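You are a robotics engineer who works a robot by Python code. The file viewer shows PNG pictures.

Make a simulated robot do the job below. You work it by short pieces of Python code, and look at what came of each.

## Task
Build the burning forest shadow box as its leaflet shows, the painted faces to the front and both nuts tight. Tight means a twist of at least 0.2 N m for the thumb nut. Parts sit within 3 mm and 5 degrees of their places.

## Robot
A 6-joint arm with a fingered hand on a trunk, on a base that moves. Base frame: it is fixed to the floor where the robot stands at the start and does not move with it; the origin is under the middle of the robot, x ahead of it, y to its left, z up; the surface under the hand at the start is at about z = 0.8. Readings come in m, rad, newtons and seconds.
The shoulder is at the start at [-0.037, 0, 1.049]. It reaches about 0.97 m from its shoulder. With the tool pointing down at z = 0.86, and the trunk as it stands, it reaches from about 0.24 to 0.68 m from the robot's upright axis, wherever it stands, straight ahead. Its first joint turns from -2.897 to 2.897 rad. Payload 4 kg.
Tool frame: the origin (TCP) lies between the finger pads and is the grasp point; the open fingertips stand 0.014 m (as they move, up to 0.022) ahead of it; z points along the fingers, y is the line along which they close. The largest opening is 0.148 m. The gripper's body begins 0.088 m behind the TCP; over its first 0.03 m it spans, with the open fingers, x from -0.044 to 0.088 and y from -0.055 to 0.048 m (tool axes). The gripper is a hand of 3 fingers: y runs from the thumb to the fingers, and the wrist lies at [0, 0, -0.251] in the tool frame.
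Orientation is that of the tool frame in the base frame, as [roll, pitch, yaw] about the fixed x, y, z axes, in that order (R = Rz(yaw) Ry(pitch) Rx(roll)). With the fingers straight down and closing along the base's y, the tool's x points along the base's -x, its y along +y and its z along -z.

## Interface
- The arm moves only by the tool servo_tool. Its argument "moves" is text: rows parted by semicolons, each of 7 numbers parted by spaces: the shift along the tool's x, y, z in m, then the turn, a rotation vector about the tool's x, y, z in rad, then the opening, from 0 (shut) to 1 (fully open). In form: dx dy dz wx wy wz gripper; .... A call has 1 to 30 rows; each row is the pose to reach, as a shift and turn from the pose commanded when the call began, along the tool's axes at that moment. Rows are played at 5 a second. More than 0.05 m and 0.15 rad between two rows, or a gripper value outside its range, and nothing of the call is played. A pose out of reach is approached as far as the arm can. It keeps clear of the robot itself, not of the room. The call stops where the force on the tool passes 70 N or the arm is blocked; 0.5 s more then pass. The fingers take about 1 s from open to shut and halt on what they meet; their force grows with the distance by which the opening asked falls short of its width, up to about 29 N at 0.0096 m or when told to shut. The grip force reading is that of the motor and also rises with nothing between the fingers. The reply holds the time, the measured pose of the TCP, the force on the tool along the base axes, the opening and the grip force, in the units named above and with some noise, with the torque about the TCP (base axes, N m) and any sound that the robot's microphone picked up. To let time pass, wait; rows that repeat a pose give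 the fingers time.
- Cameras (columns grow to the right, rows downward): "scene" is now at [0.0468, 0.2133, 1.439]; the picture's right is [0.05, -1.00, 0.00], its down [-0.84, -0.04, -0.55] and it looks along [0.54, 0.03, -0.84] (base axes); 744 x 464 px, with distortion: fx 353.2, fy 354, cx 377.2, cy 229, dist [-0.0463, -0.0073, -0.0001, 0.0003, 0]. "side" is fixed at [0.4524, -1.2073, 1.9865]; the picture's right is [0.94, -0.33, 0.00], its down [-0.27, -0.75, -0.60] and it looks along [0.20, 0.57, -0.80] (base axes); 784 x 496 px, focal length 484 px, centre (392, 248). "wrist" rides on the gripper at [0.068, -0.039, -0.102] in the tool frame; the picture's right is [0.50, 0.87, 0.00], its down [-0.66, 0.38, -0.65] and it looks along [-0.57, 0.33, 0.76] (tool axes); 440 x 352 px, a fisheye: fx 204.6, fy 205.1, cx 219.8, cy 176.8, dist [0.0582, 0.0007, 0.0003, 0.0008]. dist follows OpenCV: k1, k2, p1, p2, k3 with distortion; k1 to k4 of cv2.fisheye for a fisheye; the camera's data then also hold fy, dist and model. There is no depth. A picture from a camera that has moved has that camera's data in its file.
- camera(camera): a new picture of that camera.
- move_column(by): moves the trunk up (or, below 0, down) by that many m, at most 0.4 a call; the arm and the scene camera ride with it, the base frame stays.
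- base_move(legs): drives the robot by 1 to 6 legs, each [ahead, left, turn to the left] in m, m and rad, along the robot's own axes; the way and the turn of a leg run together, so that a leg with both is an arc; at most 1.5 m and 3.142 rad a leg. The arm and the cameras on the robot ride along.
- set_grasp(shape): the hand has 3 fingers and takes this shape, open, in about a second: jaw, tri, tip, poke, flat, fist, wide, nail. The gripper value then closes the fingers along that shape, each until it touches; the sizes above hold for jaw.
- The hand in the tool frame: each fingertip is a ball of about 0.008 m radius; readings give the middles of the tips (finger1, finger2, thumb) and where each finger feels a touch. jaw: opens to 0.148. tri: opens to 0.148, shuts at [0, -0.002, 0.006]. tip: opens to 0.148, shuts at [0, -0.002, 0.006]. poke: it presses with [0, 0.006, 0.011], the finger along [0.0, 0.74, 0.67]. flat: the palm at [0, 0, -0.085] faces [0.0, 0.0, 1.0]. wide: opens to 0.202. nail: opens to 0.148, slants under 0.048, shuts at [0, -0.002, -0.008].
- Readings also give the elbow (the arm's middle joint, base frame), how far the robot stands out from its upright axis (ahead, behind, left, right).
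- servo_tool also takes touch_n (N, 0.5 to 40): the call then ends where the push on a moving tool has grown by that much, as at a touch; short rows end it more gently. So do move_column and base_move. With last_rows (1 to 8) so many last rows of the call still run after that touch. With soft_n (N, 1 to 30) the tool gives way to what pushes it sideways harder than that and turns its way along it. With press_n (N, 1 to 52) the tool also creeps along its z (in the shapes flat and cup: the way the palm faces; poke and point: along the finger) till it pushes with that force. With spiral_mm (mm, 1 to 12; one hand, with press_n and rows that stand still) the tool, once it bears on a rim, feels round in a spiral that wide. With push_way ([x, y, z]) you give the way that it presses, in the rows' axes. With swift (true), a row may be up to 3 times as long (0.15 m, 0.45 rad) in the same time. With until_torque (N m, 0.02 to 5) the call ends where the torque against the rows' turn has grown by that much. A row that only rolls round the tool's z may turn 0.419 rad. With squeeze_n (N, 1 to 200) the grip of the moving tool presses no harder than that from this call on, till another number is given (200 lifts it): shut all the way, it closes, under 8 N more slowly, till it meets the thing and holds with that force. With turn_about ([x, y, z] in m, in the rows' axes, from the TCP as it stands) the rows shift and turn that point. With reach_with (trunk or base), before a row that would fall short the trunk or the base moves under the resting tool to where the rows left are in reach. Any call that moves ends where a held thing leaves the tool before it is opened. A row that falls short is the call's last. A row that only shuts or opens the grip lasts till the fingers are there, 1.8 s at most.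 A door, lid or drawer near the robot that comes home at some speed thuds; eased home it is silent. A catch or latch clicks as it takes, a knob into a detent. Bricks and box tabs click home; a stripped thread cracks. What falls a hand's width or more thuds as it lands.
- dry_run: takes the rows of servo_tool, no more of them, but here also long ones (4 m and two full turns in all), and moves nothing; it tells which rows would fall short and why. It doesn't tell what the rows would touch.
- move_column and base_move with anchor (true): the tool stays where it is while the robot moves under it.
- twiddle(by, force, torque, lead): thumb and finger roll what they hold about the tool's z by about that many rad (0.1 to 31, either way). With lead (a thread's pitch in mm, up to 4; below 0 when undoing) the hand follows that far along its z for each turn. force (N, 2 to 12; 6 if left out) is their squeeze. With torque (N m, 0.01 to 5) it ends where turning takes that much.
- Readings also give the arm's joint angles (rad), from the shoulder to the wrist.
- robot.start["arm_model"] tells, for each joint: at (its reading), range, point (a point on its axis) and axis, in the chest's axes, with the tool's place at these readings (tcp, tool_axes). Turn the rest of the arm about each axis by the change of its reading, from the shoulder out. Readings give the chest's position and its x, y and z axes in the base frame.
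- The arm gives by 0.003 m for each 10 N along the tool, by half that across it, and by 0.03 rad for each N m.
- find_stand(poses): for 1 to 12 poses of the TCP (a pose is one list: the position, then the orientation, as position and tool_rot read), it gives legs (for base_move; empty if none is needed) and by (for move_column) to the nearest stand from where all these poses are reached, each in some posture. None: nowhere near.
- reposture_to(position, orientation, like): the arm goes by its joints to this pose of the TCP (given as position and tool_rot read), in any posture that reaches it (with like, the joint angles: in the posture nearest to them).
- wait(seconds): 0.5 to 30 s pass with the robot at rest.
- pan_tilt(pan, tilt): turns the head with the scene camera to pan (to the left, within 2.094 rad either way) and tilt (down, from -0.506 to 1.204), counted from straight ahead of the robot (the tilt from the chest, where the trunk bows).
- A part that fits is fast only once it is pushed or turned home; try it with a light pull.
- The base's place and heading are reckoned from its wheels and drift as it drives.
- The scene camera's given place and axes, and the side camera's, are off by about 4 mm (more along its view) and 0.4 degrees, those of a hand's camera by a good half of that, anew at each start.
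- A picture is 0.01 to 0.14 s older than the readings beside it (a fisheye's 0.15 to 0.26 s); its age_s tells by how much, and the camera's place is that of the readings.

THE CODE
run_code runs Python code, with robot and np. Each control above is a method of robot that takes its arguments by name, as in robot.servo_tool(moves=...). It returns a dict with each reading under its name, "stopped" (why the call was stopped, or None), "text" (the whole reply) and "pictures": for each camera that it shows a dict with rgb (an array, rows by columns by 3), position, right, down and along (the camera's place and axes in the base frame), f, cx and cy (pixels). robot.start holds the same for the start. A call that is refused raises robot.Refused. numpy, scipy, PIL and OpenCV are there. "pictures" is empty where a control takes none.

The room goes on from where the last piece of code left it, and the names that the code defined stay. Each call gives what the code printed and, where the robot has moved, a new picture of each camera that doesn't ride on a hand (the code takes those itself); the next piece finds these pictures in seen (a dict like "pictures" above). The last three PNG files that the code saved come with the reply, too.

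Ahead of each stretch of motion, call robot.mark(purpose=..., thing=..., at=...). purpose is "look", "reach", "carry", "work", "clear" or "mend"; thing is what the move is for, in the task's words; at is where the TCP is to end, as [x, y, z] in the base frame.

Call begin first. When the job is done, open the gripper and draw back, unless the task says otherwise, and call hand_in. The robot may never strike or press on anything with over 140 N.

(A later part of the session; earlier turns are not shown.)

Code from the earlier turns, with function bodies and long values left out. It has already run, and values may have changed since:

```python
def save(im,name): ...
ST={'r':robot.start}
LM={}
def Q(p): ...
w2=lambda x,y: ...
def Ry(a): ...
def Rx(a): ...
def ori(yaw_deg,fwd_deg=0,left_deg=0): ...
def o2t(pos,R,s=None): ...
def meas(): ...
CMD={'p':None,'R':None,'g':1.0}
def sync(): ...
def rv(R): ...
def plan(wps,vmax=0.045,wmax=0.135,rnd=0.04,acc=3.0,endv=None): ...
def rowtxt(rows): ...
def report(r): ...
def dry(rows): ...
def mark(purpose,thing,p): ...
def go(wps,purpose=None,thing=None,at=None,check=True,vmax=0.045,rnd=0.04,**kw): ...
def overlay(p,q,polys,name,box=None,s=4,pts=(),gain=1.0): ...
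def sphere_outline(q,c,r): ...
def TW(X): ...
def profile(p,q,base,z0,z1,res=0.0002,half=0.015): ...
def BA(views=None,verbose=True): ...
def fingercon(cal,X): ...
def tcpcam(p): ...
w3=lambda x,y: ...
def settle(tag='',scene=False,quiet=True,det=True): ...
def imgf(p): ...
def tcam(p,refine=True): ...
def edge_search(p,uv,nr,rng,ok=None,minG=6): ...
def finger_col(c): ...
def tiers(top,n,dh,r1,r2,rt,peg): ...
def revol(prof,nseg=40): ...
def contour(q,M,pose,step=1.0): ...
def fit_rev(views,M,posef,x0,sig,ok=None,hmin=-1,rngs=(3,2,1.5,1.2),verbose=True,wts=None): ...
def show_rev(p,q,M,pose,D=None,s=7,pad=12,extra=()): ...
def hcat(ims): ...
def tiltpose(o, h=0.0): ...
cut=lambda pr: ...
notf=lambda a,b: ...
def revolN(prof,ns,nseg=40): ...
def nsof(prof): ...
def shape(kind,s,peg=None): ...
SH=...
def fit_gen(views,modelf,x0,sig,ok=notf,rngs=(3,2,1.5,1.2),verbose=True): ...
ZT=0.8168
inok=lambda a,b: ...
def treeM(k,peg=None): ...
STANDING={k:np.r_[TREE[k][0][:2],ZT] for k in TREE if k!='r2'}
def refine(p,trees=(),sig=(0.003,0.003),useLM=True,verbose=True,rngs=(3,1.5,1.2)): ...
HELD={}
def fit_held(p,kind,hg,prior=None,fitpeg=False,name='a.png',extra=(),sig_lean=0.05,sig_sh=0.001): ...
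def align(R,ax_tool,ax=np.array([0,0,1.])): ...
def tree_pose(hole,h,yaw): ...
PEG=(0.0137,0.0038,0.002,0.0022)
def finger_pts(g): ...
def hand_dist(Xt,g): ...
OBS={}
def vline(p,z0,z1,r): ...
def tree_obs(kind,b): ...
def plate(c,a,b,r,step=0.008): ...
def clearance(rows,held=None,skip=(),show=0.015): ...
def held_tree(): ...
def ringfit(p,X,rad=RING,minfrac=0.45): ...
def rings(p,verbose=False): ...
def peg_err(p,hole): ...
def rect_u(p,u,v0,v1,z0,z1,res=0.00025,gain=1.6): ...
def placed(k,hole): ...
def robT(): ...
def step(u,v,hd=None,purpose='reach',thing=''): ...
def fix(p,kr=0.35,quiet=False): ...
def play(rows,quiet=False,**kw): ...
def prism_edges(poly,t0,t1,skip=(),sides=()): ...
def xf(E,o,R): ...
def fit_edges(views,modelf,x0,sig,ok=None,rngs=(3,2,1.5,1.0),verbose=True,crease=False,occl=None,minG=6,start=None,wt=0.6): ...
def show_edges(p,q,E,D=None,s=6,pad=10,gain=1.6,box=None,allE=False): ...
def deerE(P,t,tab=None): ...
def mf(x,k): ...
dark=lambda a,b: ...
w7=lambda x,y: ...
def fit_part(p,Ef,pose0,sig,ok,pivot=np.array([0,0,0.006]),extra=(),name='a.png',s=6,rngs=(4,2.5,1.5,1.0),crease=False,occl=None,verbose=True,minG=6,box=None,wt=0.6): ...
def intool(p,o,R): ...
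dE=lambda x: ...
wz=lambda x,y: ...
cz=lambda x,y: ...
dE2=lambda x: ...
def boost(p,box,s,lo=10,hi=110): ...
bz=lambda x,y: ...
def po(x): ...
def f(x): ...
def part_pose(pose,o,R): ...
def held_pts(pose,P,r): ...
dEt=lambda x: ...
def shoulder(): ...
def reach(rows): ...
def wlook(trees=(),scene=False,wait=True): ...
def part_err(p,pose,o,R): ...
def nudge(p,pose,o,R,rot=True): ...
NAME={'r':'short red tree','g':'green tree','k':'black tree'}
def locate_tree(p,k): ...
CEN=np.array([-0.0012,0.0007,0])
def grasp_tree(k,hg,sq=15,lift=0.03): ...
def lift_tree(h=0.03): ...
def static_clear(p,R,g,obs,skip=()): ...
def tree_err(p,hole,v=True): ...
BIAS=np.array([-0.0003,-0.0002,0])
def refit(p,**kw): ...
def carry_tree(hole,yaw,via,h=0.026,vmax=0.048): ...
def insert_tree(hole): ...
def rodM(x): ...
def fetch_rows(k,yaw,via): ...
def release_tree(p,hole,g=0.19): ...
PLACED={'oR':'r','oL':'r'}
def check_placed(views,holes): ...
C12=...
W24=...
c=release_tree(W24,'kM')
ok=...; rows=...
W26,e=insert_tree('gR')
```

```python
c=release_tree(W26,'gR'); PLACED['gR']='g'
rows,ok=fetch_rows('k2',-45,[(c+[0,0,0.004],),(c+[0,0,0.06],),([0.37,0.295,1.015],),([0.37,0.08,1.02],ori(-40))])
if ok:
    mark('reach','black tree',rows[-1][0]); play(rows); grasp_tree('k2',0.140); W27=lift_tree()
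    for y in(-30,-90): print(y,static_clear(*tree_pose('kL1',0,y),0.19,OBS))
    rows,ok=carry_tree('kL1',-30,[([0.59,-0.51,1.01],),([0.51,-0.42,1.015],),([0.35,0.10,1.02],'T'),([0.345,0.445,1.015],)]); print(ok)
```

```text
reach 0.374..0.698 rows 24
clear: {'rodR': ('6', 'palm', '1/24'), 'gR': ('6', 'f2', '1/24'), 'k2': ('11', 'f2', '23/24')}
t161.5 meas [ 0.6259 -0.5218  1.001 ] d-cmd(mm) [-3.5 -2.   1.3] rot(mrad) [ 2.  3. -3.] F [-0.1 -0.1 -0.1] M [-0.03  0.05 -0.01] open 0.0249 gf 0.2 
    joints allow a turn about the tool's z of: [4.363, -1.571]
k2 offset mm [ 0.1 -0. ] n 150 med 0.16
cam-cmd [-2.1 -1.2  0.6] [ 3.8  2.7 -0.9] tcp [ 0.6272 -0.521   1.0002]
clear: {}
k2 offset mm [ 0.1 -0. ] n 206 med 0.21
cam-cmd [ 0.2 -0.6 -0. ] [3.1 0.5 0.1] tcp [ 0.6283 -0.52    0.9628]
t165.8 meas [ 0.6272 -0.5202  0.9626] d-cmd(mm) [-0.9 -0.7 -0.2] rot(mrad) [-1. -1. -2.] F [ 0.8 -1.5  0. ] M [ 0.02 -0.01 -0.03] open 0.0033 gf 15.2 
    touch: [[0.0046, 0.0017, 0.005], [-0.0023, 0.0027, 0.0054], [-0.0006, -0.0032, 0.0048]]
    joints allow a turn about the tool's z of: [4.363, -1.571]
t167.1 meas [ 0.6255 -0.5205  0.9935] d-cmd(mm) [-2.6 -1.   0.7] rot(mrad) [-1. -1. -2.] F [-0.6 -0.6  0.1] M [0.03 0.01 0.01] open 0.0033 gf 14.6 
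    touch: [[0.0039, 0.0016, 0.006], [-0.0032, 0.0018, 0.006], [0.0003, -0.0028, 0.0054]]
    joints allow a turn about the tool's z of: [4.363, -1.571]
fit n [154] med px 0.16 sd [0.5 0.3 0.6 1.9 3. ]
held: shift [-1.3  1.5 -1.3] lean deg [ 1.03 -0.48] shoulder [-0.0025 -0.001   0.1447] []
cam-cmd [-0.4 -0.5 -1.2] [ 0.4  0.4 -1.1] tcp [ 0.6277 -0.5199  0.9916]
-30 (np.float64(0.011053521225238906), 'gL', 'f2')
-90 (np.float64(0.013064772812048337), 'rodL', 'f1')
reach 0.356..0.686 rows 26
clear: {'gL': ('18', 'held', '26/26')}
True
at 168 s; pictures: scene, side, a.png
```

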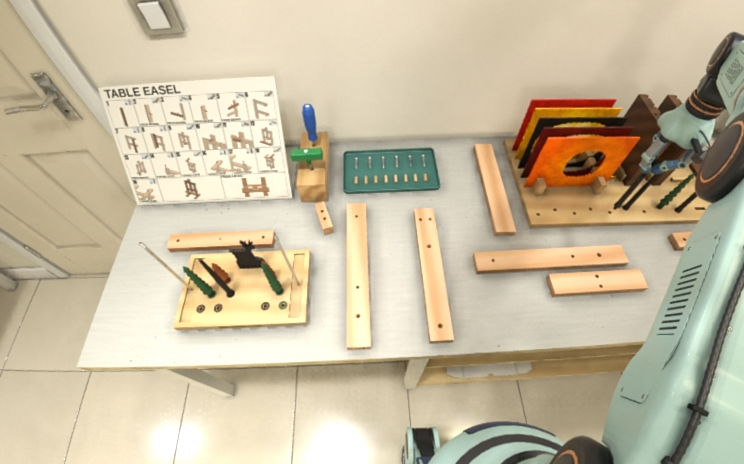

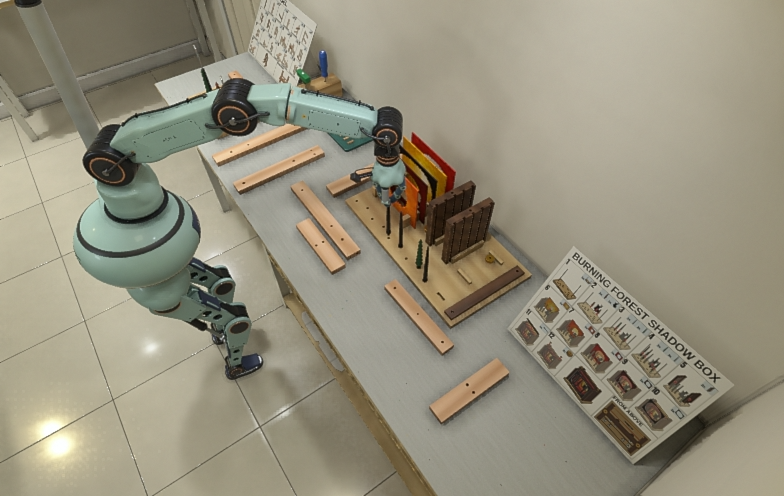

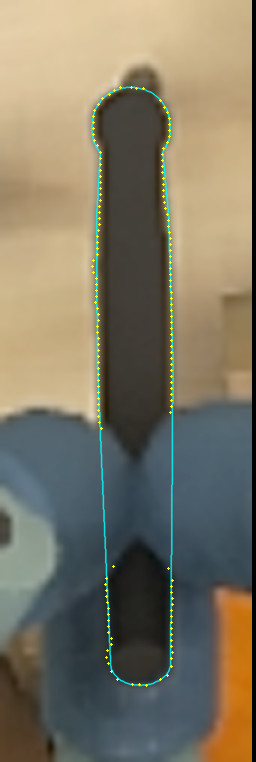

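```python
mark('carry','black tree',rows[-1][0]); play(rows); W28,e=insert_tree('kL1'); print(shoulder())
```

```text
t173.2 meas [0.4174 0.4642 0.9942] d-cmd(mm) [ 2.1  3.2 -1.1] rot(mrad) [-1.  1. -4.] F [0.2 0.3 0.5] M [-0.01  0.01 -0.01] open 0.0037 gf 15.3 
    touch: [[0.0031, 0.0027, 0.0048], [-0.0035, 0.0018, 0.0047], [-0.0003, -0.0032, 0.0054]]
    joints allow a turn about the tool's z of: [2.967, -2.967]
  peg tip - hole mm [1.4 4.1 9.7] lean [ 0.2 -0.3] rings ['kL1', 'kL2', 'kR', 'gF'] others 7
  peg tip - hole mm [-0.9 -0.9  4.6] lean [ 0.5 -0.3] rings ['kL1', 'kL2', 'kR', 'gF'] others 7
t177.1 meas [0.4168 0.4592 0.9692] d-cmd(mm) [ 0.8 -1.   3.1] rot(mrad) [ 3. -1. -2.] F [-0.   0.2  4.7] M [0.02 0.05 0.  ] open 0.004 gf 15.2 
    touch: [[0.0032, 0.0015, 0.0048], [-0.0037, 0.0021, 0.0055], [-0.0001, -0.0034, 0.0056]]
    joints allow a turn about the tool's z of: [2.967, -2.967]
  peg tip - hole mm [ -1.1  -0.7 -14.9] lean [ 0.7 -0.6] rings ['kL1', 'kL2', 'kR', 'gF'] others 6
F [-0.1, 0.32, 4.3]
[ 0.0652 -0.121   1.1507]
at 178 s; pictures: scene, side, a.png
```

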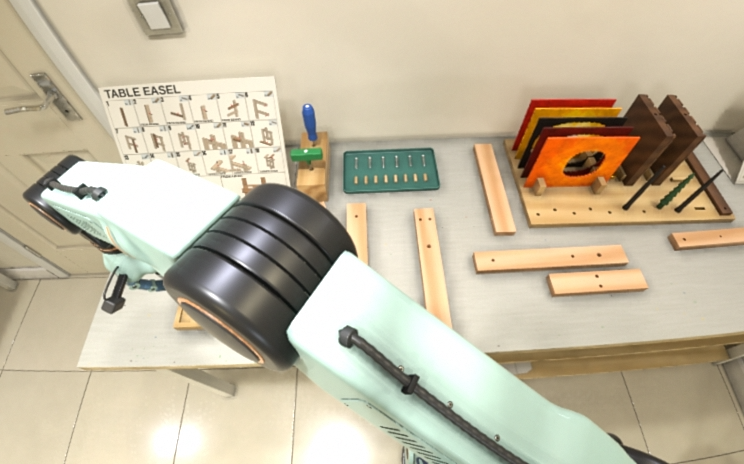

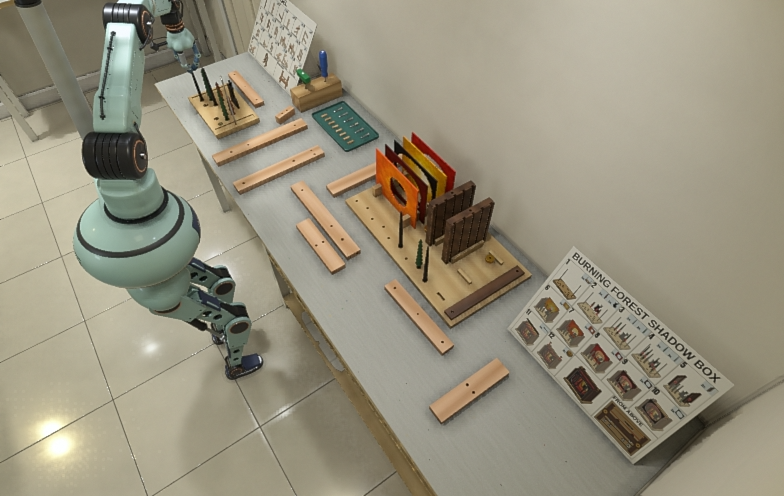

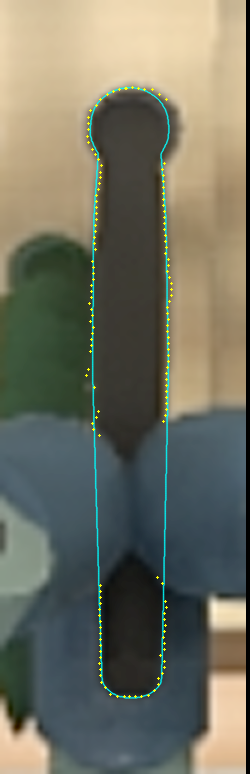

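```python
def fetch_step(k,yaw,via,u,v,up=0.03):
    d=np.array([u,v,0])-robT()[0]; b=STANDING[k]-d; top=ZT+shape(k[0],SH[k[0]])[-1,0]
    rows=plan(list(via)+[([b[0]-0.06,b[1]+0.03,top+up+0.012],ori(yaw),0.16),([b[0],b[1],top+up],ori(yaw),0.16)],rnd=0.08,vmax=0.048)
    ok=reach(rows); c=clearance(rows,show=0.02)
    if ok and c>0.003:
        mark('reach',NAME[k[0]],rows[-1][0]); play(rows); step(u,v,None,'reach',NAME[k[0]]); return True
    return False
def grasp_tree(k,hg,sq=15,wait=True):
    near=sorted(STANDING,key=lambda n:abs(STANDING[n][1]-STANDING[k][1]))[:5]
    p=wlook(near,wait=wait); b=locate_tree(p,k); fix(p); R=CMD['R']; pg=b+[0,0,hg+0.006]-R@CEN
    rows=plan([(np.r_[pg[:2],CMD['p'][2]-0.008],),(pg,)],vmax=0.018,rnd=0.004); clearance(rows,skip=[k],show=0.012)
    mark('reach',NAME[k[0]],pg); play(rows,quiet=True)
    p=wlook(near); b=locate_tree(p,k); fix(p); pg=b+[0,0,hg+0.006]-R@CEN; pg[2]=CMD['p'][2] if abs(pg[2]-CMD['p'][2])<0.0015 else pg[2]
    r=play([(pg,CMD['R'],CMD['g']*0.85),(pg,CMD['R'],0.0)],squeeze_n=sq)
    OBS.pop(k); ST['gmin']=0.06; ST['hg']=pg[2]-0.006-ZT; ST['k']=k; ST['near']=[n for n in near if n!=k]
c=release_tree(W28,'kL1',0.17); PLACED['kL1']='k'
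if fetch_step('k3',-25,[(c+[0,0,0.004],),(c+[0,0,0.055],),([0.355,0.42,1.03],),([0.365,0.10,1.03],ori(-28))],0.085,-0.182):
    grasp_tree('k3',0.143,wait=False); W29=lift_tree()
    for y in range(-45,31,10): print(y,static_clear(*tree_pose('kL2',0,y),0.16,OBS))
```

```text
reach 0.380..0.696 rows 26
clear: {'rodL': ('19', 'f2', '1/26'), 'gL': ('11', 'f2', '1/26'), 'kL1': ('7', 'f1', '1/26')}
t184.8 meas [ 0.6349 -0.5068  1.0073] d-cmd(mm) [-1.1 -1.5  1.6] rot(mrad) [-5.  1. -3.] F [-0.1 -0.2  0.3] M [-0.01 -0.01  0.02] open 0.0252 gf 0.0 
    joints allow a turn about the tool's z of: [4.712, -1.222]
drive [ 0.011 -0.062] 0.0 stopped None [0.1285, -0.1468, 0.186] clock 186.5
stand 4 [ 0.0026 -0.0053  0.005 ] n 26 med 0.11 max 1.03 robot uv [ 0.0854 -0.1819] hd -0.0860
t187.0 meas [ 0.6401 -0.5697  1.0081] d-cmd(mm) [-2.4 -3.5  2.4] rot(mrad) [-5.  0. -7.] F [ 0.  -0.9 -0.1] M [ 0.   -0.03  0.01] open 0.0252 gf 0.0 
    mean force: [0.14, -0.09, -0.2]
k3 offset mm [-0.1  0.1] n 142 med 0.18
cam-cmd [-0.2 -3.2  0.2] [-3.2  0.5 -6.3] tcp [ 0.6422 -0.5694  1.0059]
clear: {}
k3 offset mm [-0.6 -0. ] n 201 med 0.15
cam-cmd [-0.2  0.3  0. ] [-1.7 -1.3 -1.4] tcp [ 0.6395 -0.5673  0.9658]
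t190.8 meas [ 0.6374 -0.568   0.9679] d-cmd(mm) [-1.7 -0.3  2.1] rot(mrad) [-3.  0. -4.] F [-0.3 -0.5  0.4] M [0.01 0.03 0.  ] open 0.0038 gf 15.0 
    touch: [[0.0032, 0.0025, 0.0058], [-0.0028, 0.002, 0.0045], [-0.0002, -0.0032, 0.0047]]
    joints allow a turn about the tool's z of: [4.712, -1.222]
t192.2 meas [ 0.6391 -0.5672  0.9983] d-cmd(mm) [-0.1  0.5  2.5] rot(mrad) [-3.  0. -4.] F [ 0.2  0.5 -0.1] M [ 0.03  0.01 -0.01] open 0.0039 gf 15.0 
    touch: [[0.0022, 0.0014, 0.0042], [-0.0031, 0.0018, 0.0052], [-0.0002, -0.0032, 0.0053]]
    joints allow a turn about the tool's z of: [4.712, -1.222]
fit n [147] med px 0.14 sd [0.5 0.3 0.7 1.9 3. ]
held: shift [-1.4  1.4 -0.8] lean deg [-0.34 -0.18] shoulder [-0.0018  0.0022  0.1482] []
cam-cmd [-0.3  1.3  1. ] [-3.7 -1.5 -1.1] tcp [ 0.6389 -0.5664  0.9969]
-45 (np.float64(-0.0013604170617538837), 'kL1', 'f1')
-35 (np.float64(0.005081191669838198), 'kL1', 'f1')
-25 (np.float64(0.011158816365827986), 'kL1', 'f1')
-15 (np.float64(0.012404625946237405), 'gL', 'f2')
-5 (np.float64(0.01063321234688745), 'gL', 'f2')
5 (np.float64(0.010091756839487745), 'gL', 'f2')
15 (np.float64(0.010918447886183706), 'gL', 'f2')
25 (np.float64(0.009304645664730063), 'kM', 'th')
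at 193 s; pictures: scene, side, a.png
```

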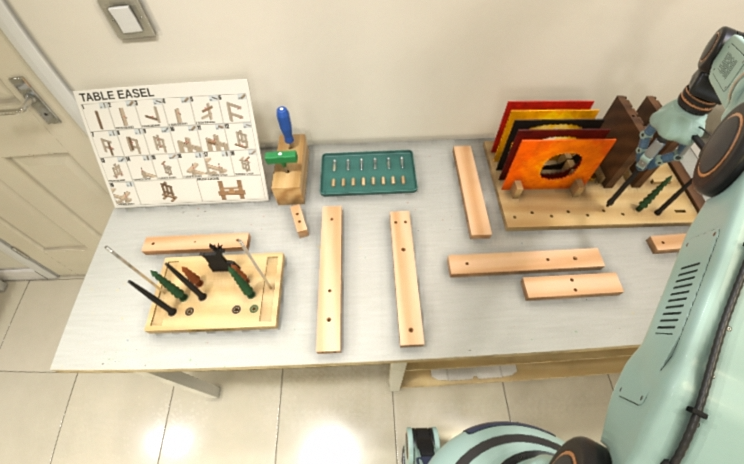

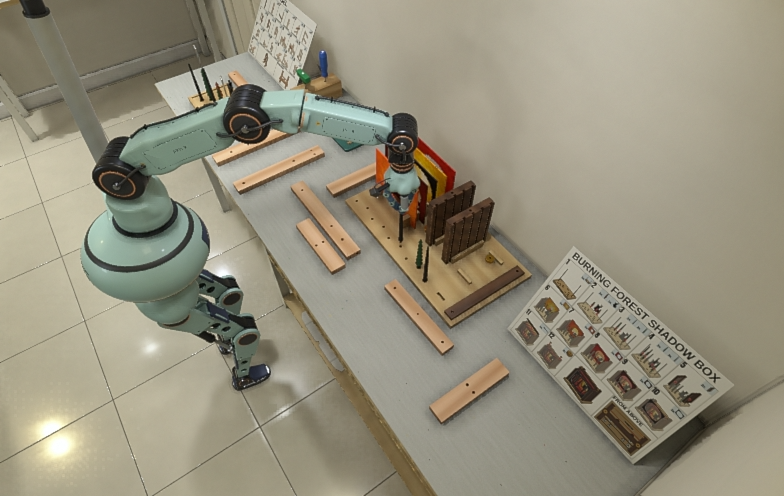

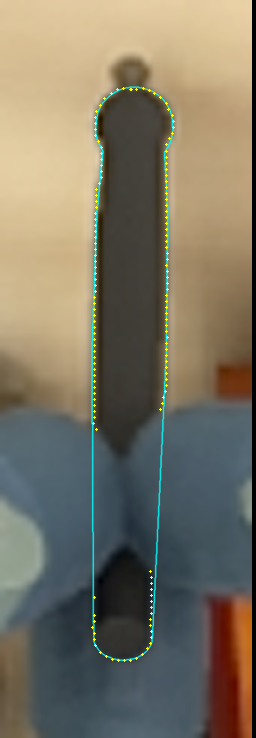

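```python
rows,ok=carry_tree('kL2',-18,[([0.60,-0.555,1.01],),([0.51,-0.45,1.02],),([0.35,0.08,1.02],'T'),([0.345,0.41,1.015],)])
if ok:
    mark('carry','black tree',rows[-1][0]); play(rows); W30,e=insert_tree('kL2')
```

```text
reach 0.366..0.705 rows 27
clear: {'gL': ('19', 'held', '27/27')}
t198.6 meas [0.4173 0.4229 0.9946] d-cmd(mm) [ 1.3  0.  -4.3] rot(mrad) [-2. -4. -2.] F [ 0.  -0.6  0.3] M [-0.01 -0.01  0.  ] open 0.0048 gf 15.1 
    touch: [[0.0033, 0.0023, 0.0046], [-0.0038, 0.0025, 0.0053], [-0.0002, -0.002, 0.0052]]
    joints allow a turn about the tool's z of: [3.142, -2.793]
  peg tip - hole mm [ 1.7 -2.5  7.6] lean [0.2 0.8] rings ['kL2', 'kR', 'gF'] others 6
  peg tip - hole mm [-0.7 -1.4  4.4] lean [0.2 0.8] rings ['kL2', 'kR', 'gF'] others 6
t202.3 meas [0.4157 0.4259 0.975 ] d-cmd(mm) [0.1 1.3 5.5] rot(mrad) [-0. -2. -1.] F [-0.3 -0.6  3. ] M [-0.01  0.01  0.01] open 0.0048 gf 15.3 
    touch: [[0.0032, 0.0021, 0.0046], [-0.0039, 0.002, 0.0055], [0.0002, -0.003, 0.0052]]
    joints allow a turn about the tool's z of: [3.142, -2.793]
  peg tip - hole mm [ -1.1   0.2 -15.1] lean [0.4 0.8] rings ['kL2', 'kR', 'gF'] others 6
F [0.24, -0.48, 2.11]
at 203 s; pictures: scene, side, a.png
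```

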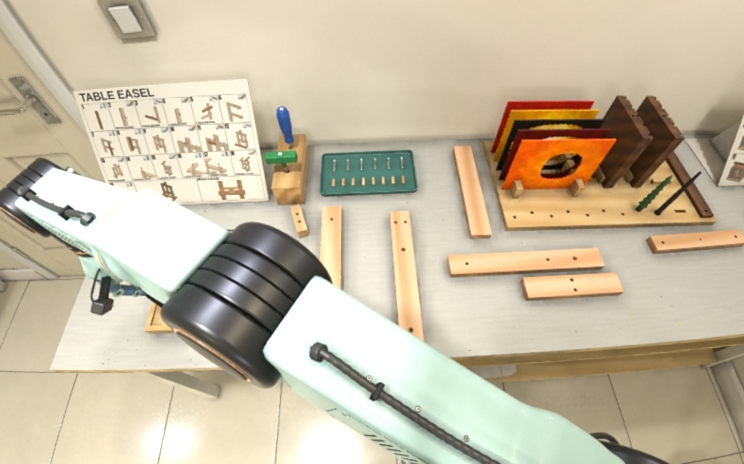

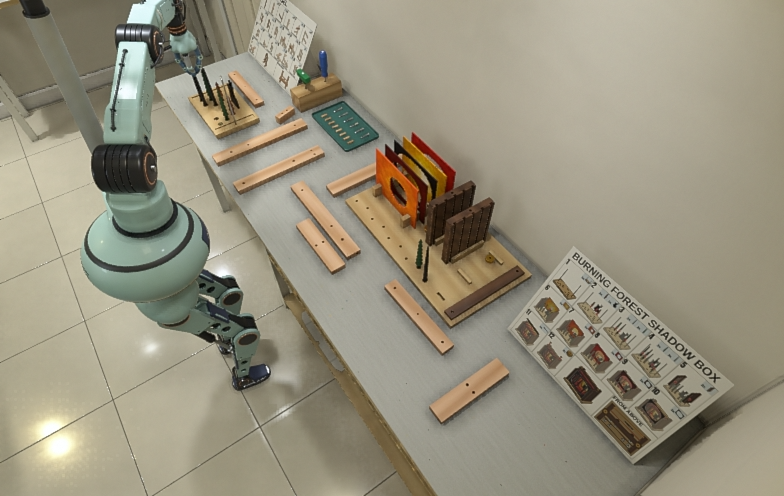

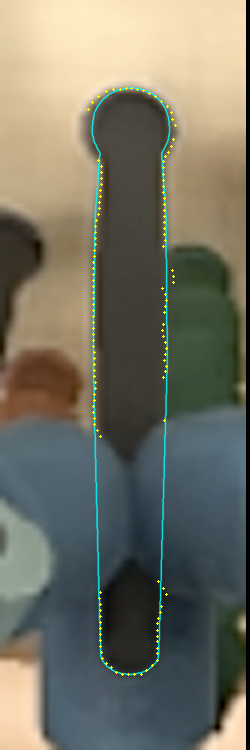

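```python
cl={y:static_clear(STANDING['g3']+[0,0,0.1205],ori(y),0.16,OBS,['g3'])[0] for y in range(-120,1,10)}; print({y:round(c*1000) for y,c in cl.items()}); ybest=max(cl,key=lambda y:min(cl[y],0.02)-abs(y+80)*1e-5)
c=release_tree(W30,'kL2',0.17); PLACED['kL2']='k'
if fetch_step('g3',ybest,[(c+[0,0,0.004],),(c+[0,0,0.055],),([0.355,0.39,1.03],),([0.365,0.08,1.03],ori((ybest-18)/2))],0.087,-0.288,up=0.05):
    grasp_tree('g3',0.1145,wait=False); W31=lift_tree()
    for y in range(-110,-59,10): print(y,static_clear(*tree_pose('gF',0,y),0.17,OBS))
```

```text
{-120: -1, -110: 7, -100: 14, -90: 21, -80: 23, -70: 15, -60: 9, -50: 7, -40: 6, -30: -1, -20: -10, -10: -9, 0: -1}
reach 0.387..0.707 rows 27
clear: {'gL': ('18', 'f2', '1/27'), 'kM': ('16', 'f2', '1/27'), 'kL1': ('13', 'f1', '1/27'), 'kL2': ('8', 'f2', '1/27')}
t209.8 meas [ 0.6388 -0.5573  1.004 ] d-cmd(mm) [ 0.6 -1.8  2.7] rot(mrad) [ 1.  3. -1.] F [ 0.1 -0.1  0.2] M [-0.02  0.01  0.  ] open 0.0235 gf 0.0 
    joints allow a turn about the tool's z of: [3.665, -2.094]
drive [ 0.011 -0.106] 0.0 stopped None [0.1554, -0.2461, 0.182] clock 211.7
stand 5 [ 0.0027 -0.0069  0.0057] n 27 med 0.14 max 0.49 robot uv [ 0.0844 -0.2863] hd -0.0893
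t212.2 meas [ 0.6395 -0.6632  1.0044] d-cmd(mm) [ 3.6 -1.4  3.1] rot(mrad) [-1.  0.  3.] F [ 0.   0.4 -0.3] M [-0.01  0.03  0.01] open 0.0235 gf 0.0 
    mean force: [-0.35, -0.27, -0.23]
g3 offset mm [-0.1  0.2] n 105 med 0.25
cam-cmd [5.4 1.3 2.2] [-0.3  0.7  3.4] tcp [ 0.6413 -0.6605  1.0035]
clear: {}
g3 offset mm [ 0.2 -0.2] n 181 med 0.22
cam-cmd [-0.2  0.4  0.5] [0.3 0.9 2.1] tcp [ 0.6386 -0.6599  0.9378]
t215.7 meas [ 0.6365 -0.662   0.9377] d-cmd(mm) [-2.6 -1.3 -0.1] rot(mrad) [-1. -0.  1.] F [ 0.2 -0.6  0.7] M [-0.02  0.02 -0.01] open 0.0089 gf 14.7 
    touch: [[0.0038, 0.0033, 0.0059], [-0.0059, 0.0028, 0.006], [-0.0004, -0.0065, 0.0048]]
    joints allow a turn about the tool's z of: [3.665, -2.094]
t217.1 meas [ 0.6376 -0.664   0.9665] d-cmd(mm) [-1.5 -3.3 -1.3] rot(mrad) [-1. -0.  1.] F [ 0.4 -0.1  0.1] M [0.02 0.02 0.01] open 0.0097 gf 15.3 
    touch: [[0.0036, 0.0033, 0.0061], [-0.0047, 0.0026, 0.0041], [0.0005, -0.0053, 0.0047]]
    joints allow a turn about the tool's z of: [3.665, -2.094]
fit n [144] med px 0.21 sd [0.4 0.2 0.6 1.9 3.1]
held: shift [-2.9  1.  -3.1] lean deg [0.53 1.01] shoulder [-0.0009 -0.      0.1179] []
cam-cmd [ 0.2 -1.2 -0.6] [ 0.6 -1.2  0.4] tcp [ 0.6393 -0.6619  0.9671]
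-110 (np.float64(-0.0002821541921353716), 'gR', 'f1')
-100 (np.float64(0.004671195506834517), 'gR', 'f1')
-90 (np.float64(0.009032360670473036), 'gR', 'f1')
-80 (np.float64(0.0033586208118517374), 'rodR', 'f2')
-70 (np.float64(-0.003376250414270597), 'rodR', 'f2')
-60 (np.float64(-0.0053504480446443835), 'rodR', 'f2')
at 218 s; pictures: scene, side, a.png
```

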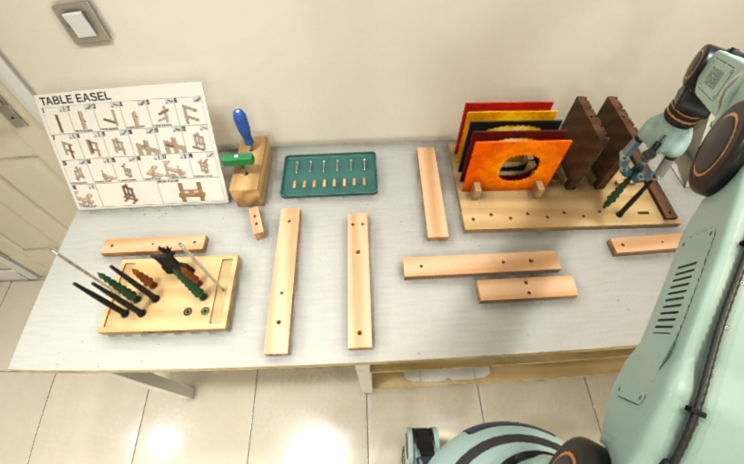

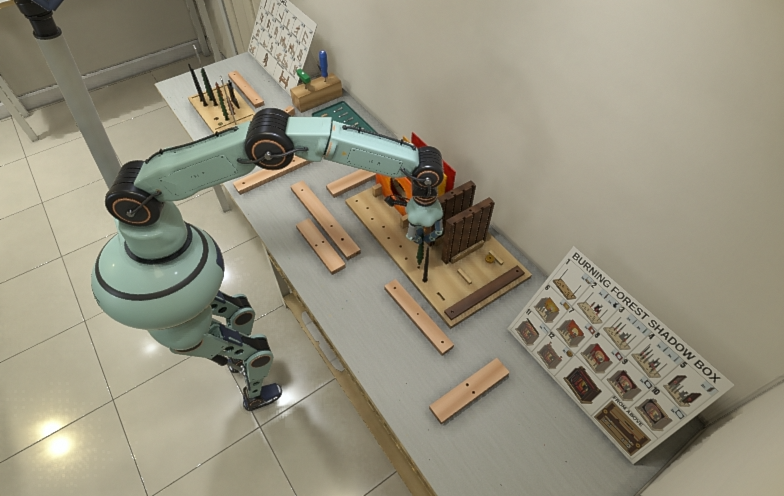

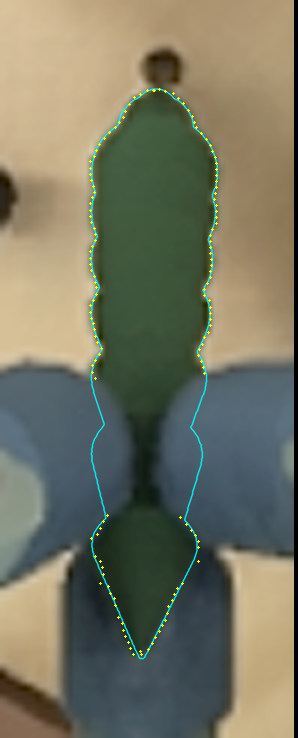

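```python
rows,ok=carry_tree('gF',-90,[([0.60,-0.65,0.985],),([0.51,-0.56,1.0],),([0.35,0.02,1.0],'T'),([0.345,0.275,0.99],)])
if ok:
    mark('carry','green tree',rows[-1][0]); play(rows); W32,e=insert_tree('gF')
```

```text
reach 0.364..0.677 rows 26
clear: {'rodR': ('12', 'f2', '26/26'), 'gR': ('12', 'held', '26/26')}
t223.3 meas [0.4174 0.284  0.9708] d-cmd(mm) [-0.7 -2.9  2.3] rot(mrad) [-1. -0.  3.] F [0.5 0.1 0.2] M [0.04 0.01 0.  ] open 0.0098 gf 15.2 
    touch: [[0.0036, 0.0032, 0.0052], [-0.0058, 0.0031, 0.0045], [0.0003, -0.0059, 0.0052]]
    joints allow a turn about the tool's z of: [1.92, -4.014]
  peg tip - hole mm [-0.1 -1.  12.4] lean [-0.  -0.3] rings ['kR', 'gF'] others 4
  peg tip - hole mm [-0.3  0.8  1.7] lean [ 0.  -0.3] rings ['kR', 'gF'] others 4
t227.0 meas [0.4156 0.2842 0.9441] d-cmd(mm) [-1.8 -2.   5.3] rot(mrad) [ 0. -2.  0.] F [ 0.5 -0.3  4.9] M [-0.02 -0.    0.02] open 0.0099 gf 15.2 
    touch: [[0.0049, 0.0036, 0.0048], [-0.0063, 0.003, 0.0054], [0.0001, -0.0063, 0.005]]
    joints allow a turn about the tool's z of: [1.92, -4.014]
  peg tip - hole mm [ -1.1   1.2 -13.9] lean [ 0.  -0.7] rings ['kR', 'gF'] others 4
F [0.21, 0.18, 5.35]
at 228 s; pictures: scene, side, a.png
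```

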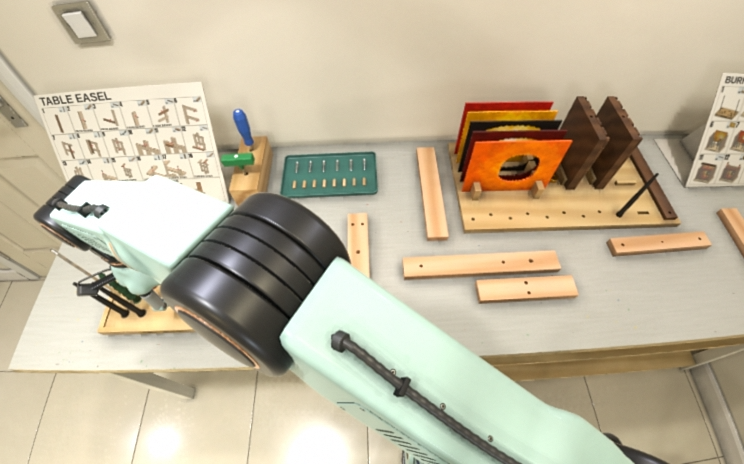

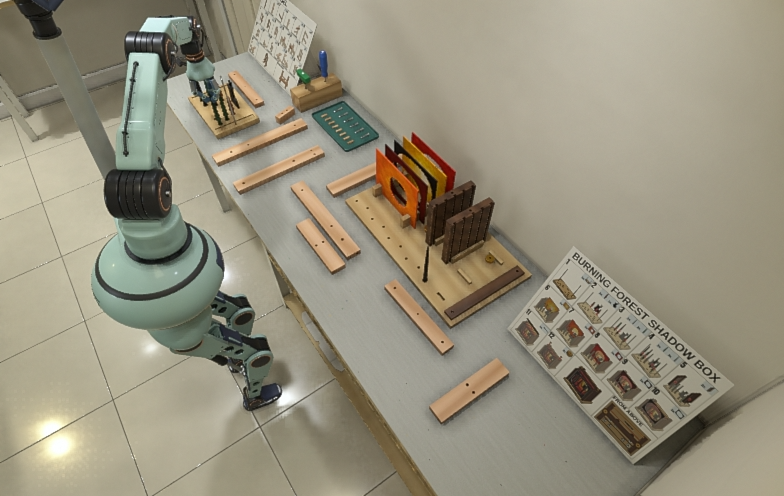

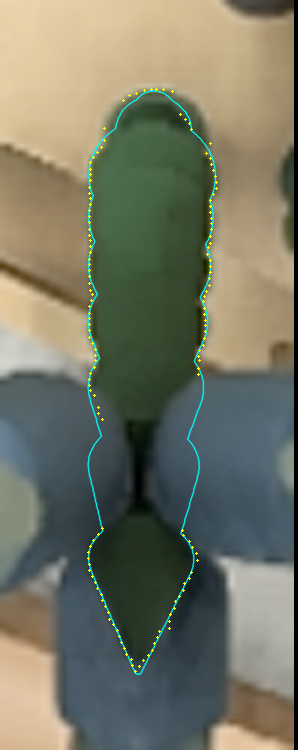

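```python
c=release_tree(W32,'gF',0.17); PLACED['gF']='g'
rows,ok=fetch_rows('k4',-50,[(c+[-0.002,0,0.004],),(c+[-0.002,0,0.06],),([0.355,0.265,1.02],),([0.37,0.02,1.025],ori(-75))])
if ok:
    mark('reach','black tree',rows[-1][0]); play(rows); grasp_tree('k4',0.141); W33=lift_tree()
    for y in range(-110,11,15): print(y,static_clear(*tree_pose('kR',0,y),0.17,OBS))
    overlay(W33,Q(W33),[],'b.png',None,2.5,[],1.4);
```

```text
reach 0.390..0.705 rows 27
clear: {'rodR': ('13', 'palm', '1/27'), 'gR': ('10', 'f1', '1/27'), 'gF': ('3', 'f2', '1/27'), 'k4': ('10', 'f2', '26/27')}
at 229 s; pictures: scene, side
```

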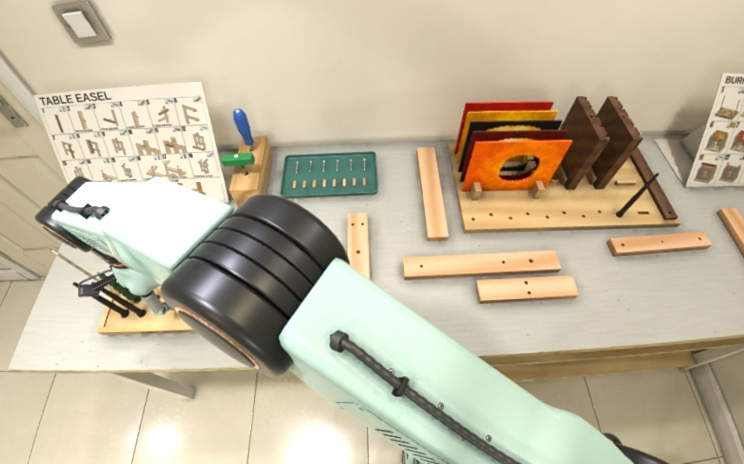

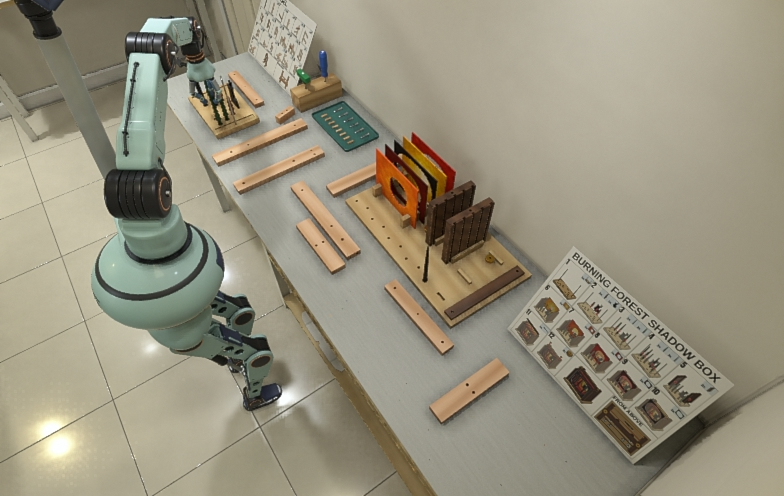

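```python
rows,ok=fetch_rows('k4',-50,[(c+[0,0,0.004],),(c+[0,0,0.06],),([0.355,0.265,1.02],),([0.37,0.02,1.025],ori(-75))])
if clearance(rows,skip=['gF'])>0.004:
    mark('reach','black tree',rows[-1][0]); play(rows); grasp_tree('k4',0.141); W33=lift_tree()
    for y in range(-110,11,15): print(y,static_clear(*tree_pose('kR',0,y),0.17,OBS))
    overlay(W33,Q(W33),[],'b.png',None,2.5,[],1.4);
```

```text
reach 0.390..0.705 rows 27
clear: {'rodR': ('12', 'f2', '1/27'), 'gR': ('8', 'f1', '1/27'), 'gF': ('6', 'th', '1/27'), 'k4': ('10', 'f2', '26/27')}
clear: {'rodR': ('12', 'f2', '1/27'), 'gR': ('8', 'f1', '1/27'), 'k4': ('10', 'f2', '26/27')}
t235.1 meas [ 0.6221 -0.7108  1.0007] d-cmd(mm) [-4.7 -2.4  1. ] rot(mrad) [ 1.  3. -3.] F [0.3 0.  0.2] M [-0.02 -0.    0.04] open 0.0239 gf 0.0 
    joints allow a turn about the tool's z of: [4.363, -1.571]
k4 offset mm [-0.2  0.1] n 152 med 0.19
cam-cmd [-4.6 -2.1  0.2] [ 2.7  2.6 -5.4] tcp [ 0.6223 -0.7104  0.9998]
clear: {}
k4 offset mm [-0.3  0.1] n 209 med 0.11
cam-cmd [ 0.2  0.3 -2.2] [ 1.2  0.7 -4. ] tcp [ 0.6255 -0.7074  0.9616]
t238.9 meas [ 0.6247 -0.7093  0.965 ] d-cmd(mm) [-0.5 -1.6  1.2] rot(mrad) [-0.  1.  0.] F [-0.2 -0.2  0.1] M [-0.03 -0.01  0.02] open 0.0044 gf 15.3 
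    touch: [[0.0025, 0.0017, 0.0048], [-0.0045, 0.0036, 0.0048], [0.0002, -0.002, 0.0048]]
    joints allow a turn about the tool's z of: [4.363, -1.571]
t240.2 meas [ 0.6252 -0.7079  0.9952] d-cmd(mm) [-0.  -0.2  1.4] rot(mrad) [-2. -1.  0.] F [-0.2  0.6 -0.4] M [0.03 0.   0.  ] open 0.0045 gf 14.8 
    touch: [[0.0029, 0.0033, 0.0048], [-0.0044, 0.0031, 0.0049], [0.0002, -0.0021, 0.0051]]
    joints allow a turn about the tool's z of: [4.363, -1.571]
fit n [140] med px 0.23 sd [0.5 0.3 0.7 1.9 2.9]
held: shift [1.  0.7 0.1] lean deg [ 0.34 -1.3 ] shoulder [-0.0022 -0.0001  0.1471] []
cam-cmd [1.  1.5 1.6] [-0.5  1.1 -0.5] tcp [ 0.6262 -0.7062  0.9954]
-110 (np.float64(0.007351446358855965), 'gF', 'f2')
-95 (np.float64(0.010691286830082457), 'gF', 'f2')
-80 (np.float64(0.011273281899539236), 'gR', 'f2')
-65 (np.float64(0.010194912774395793), 'gR', 'f2')
-50 (np.float64(0.012990224588447377), 'gR', 'f2')
-35 (np.float64(0.014584318532524917), 'gF', 'th')
-20 (np.float64(0.009791942607742134), 'gF', 'th')
-5 (np.float64(0.007118988563454458), 'gF', 'th')
10 (np.float64(0.008200538083290231), 'gF', 'th')
at 241 s; pictures: scene, side, a.png, b.png
```

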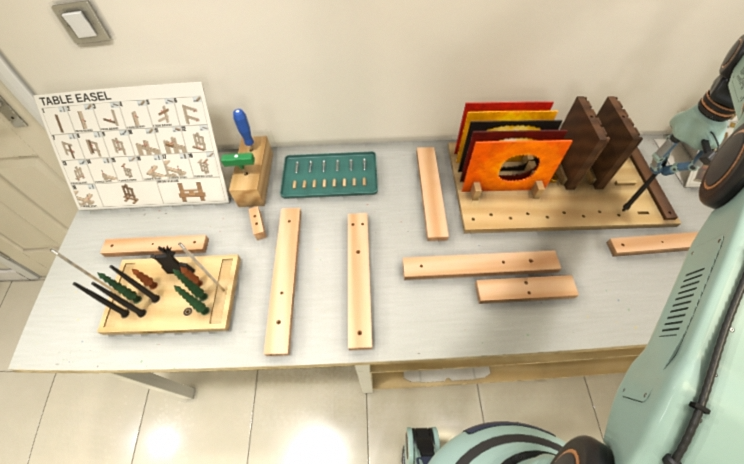

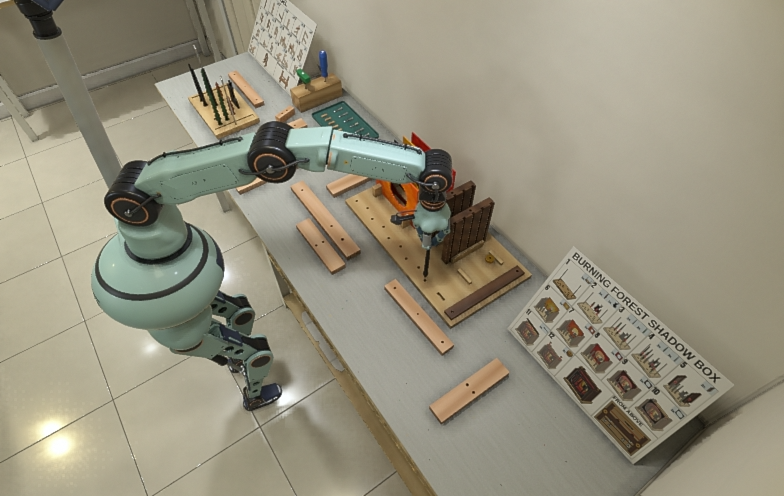

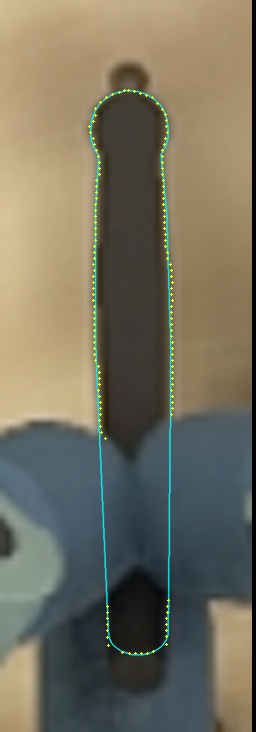

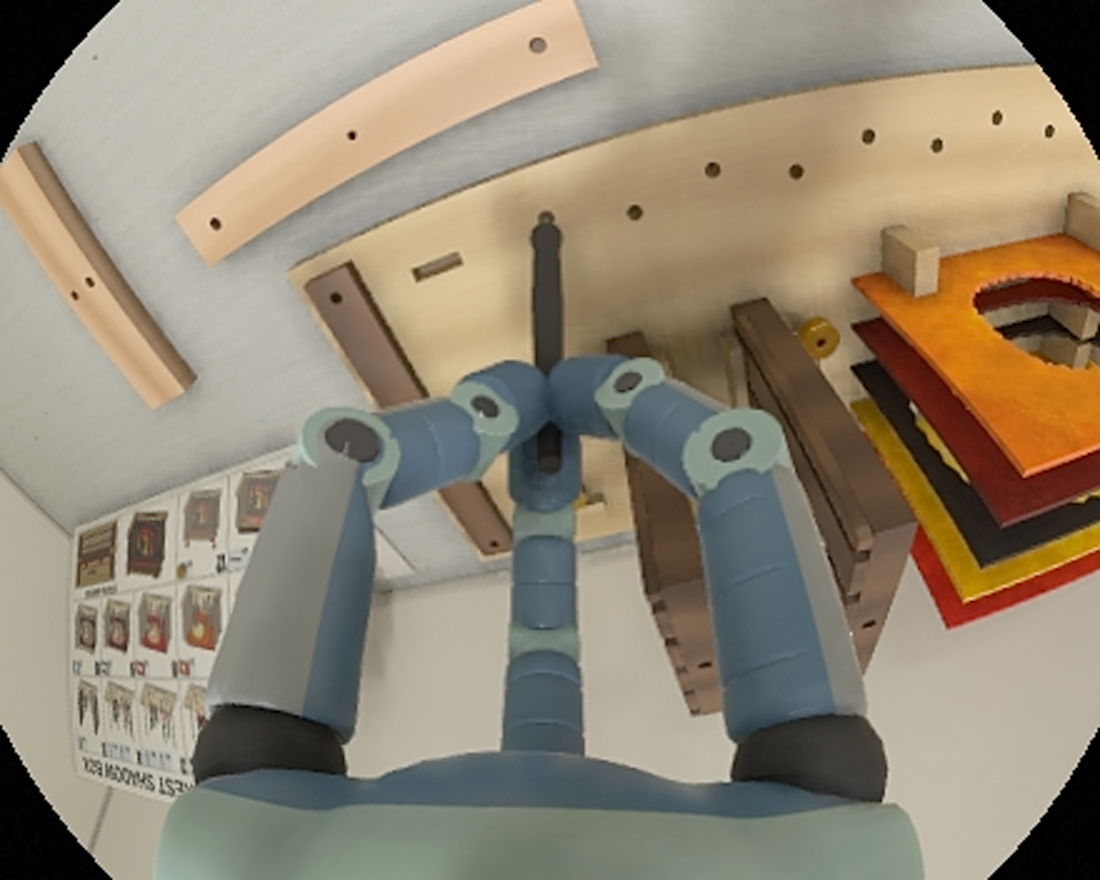

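```python
im0=fit_held(W33,'k',ST['hg'],np.array([-0.0016,0.0018,-0.0012,0.008,-0.005]),name='b.png')
rows,ok=carry_tree('kR',-40,[([0.59,-0.69,1.01],),([0.50,-0.58,1.02],),([0.35,0.0,1.02],'T'),([0.345,0.31,1.015],)])
if ok and abs(HELD['x'][0]+0.0016)<0.0015:
    mark('carry','black tree',rows[-1][0]); play(rows); W34,e=insert_tree('kR')
```

```text
fit n [154] med px 0.21 sd [0.5 0.3 0.7 1.9 3. ]
held: shift [-1.9  2.4 -1.6] lean deg [1.13 0.08] shoulder [-0.0017 -0.0004  0.1453] []
reach 0.360..0.701 rows 27
clear: {'gF': ('19', 'held', '27/27')}
t246.6 meas [0.4166 0.3214 0.9952] d-cmd(mm) [ 1.   0.  -0.8] rot(mrad) [-4.  1. -1.] F [ 0.3 -0.7 -0.4] M [-0.01 -0.03 -0.04] open 0.0038 gf 15.2 
    touch: [[0.0021, 0.0036, 0.0046], [-0.0048, 0.0045, 0.0046], [0.0003, -0.0003, 0.0046]]
    joints allow a turn about the tool's z of: [2.793, -3.142]
  peg tip - hole mm [-2.3 -0.7  9.2] lean [1.1 1. ] rings ['kR'] others 9
  peg tip - hole mm [-0.4  0.6  3.4] lean [1.  0.6] rings ['kR'] others 9
t249.7 meas [0.417  0.3193 0.9847] d-cmd(mm) [-0.2 -2.4 18.2] rot(mrad) [-1. -1. -1.] F [-0.5  0.5  1.7] M [-0.03 -0.02  0.  ] open 0.0039 gf 14.9 | STOP: stopped in row 5: the force on the tool changed by as much as was asked; the commanded pose now lies on the row's line, as far along as the tool got
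    touch: [[0.0022, 0.0041, 0.0045], [-0.0054, 0.0044, 0.0052], [0.0006, -0.0005, 0.0056]]
    joints allow a turn about the tool's z of: [2.793, -3.142]
  peg tip - hole mm [-0.1 -2.  -1.1] lean [0.8 0.9] rings ['kR'] others 9
F [-0.3, 0.31, 1.79]
at 250 s; pictures: scene, side, b.png, a.png
```

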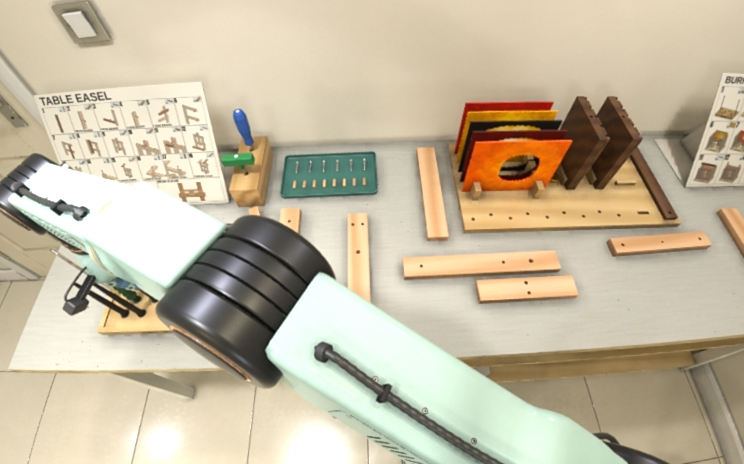

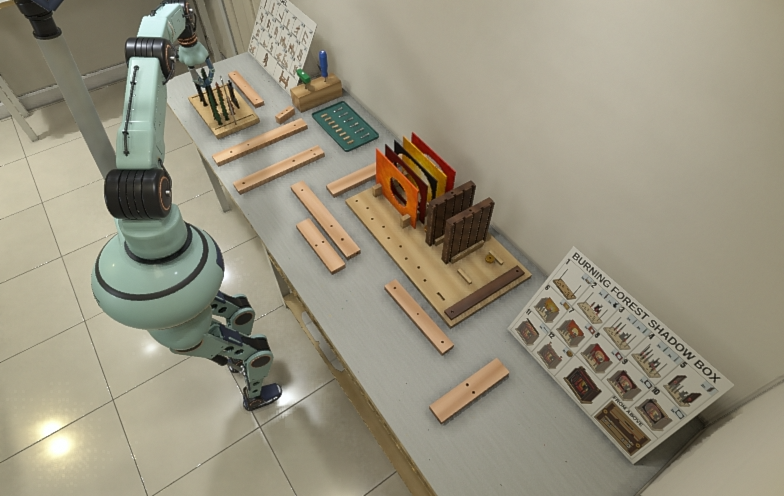

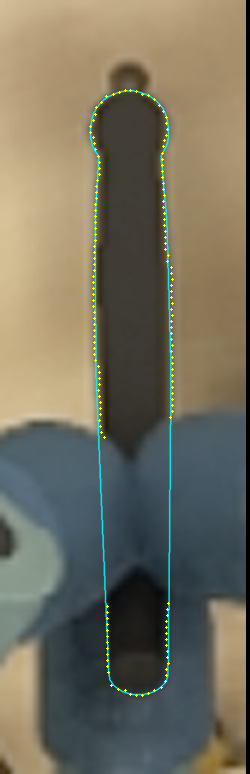

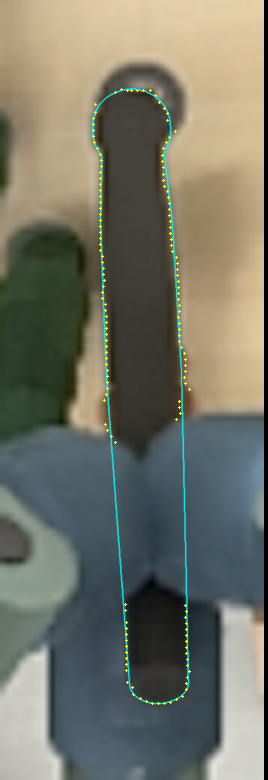

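```python
def retry_tree(p,hole):
    e=tree_err(p,hole,False)-BIAS; fix(p,quiet=True); R=CMD['R']; p1=CMD['p']-e*[1,1,0]+[0,0,0.0015]; p2=CMD['p']-e-[0,0,PEG[0]+0.003]
    mark('mend',NAME[HELD['kind']],p2)
    r=play([(CMD['p']+[0,0,0.002],R,0),(p1,R,0)]+[(p1+(p2-p1)*f,R,0) for f in np.linspace(0,1,8)[1:]],touch_n=6)
    p=wlook(); im=refit(p); e=tree_err(p,hole); save(im,'a.png'); print('F',ST['r'].get('mean force')); return p,e
W35,e=retry_tree(W34,'kR')
```

```text
t252.5 meas [0.4164 0.3218 0.9711] d-cmd(mm) [ 0.1 -0.7  4.3] rot(mrad) [-0. -1. -1.] F [-0.1  0.   5.9] M [ 0.04  0.03 -0.04] open 0.0042 gf 15.1 
    touch: [[0.0022, 0.0043, 0.005], [-0.0048, 0.0043, 0.0053], [0.0001, 0.0006, 0.0052]]
    joints allow a turn about the tool's z of: [2.793, -3.142]
  peg tip - hole mm [ -1.8   0.1 -14.2] lean [1.4 0.8] rings ['kR'] others 9
F [-0.17, -0.41, 5.24]
at 253 s; pictures: scene, side, a.png
```

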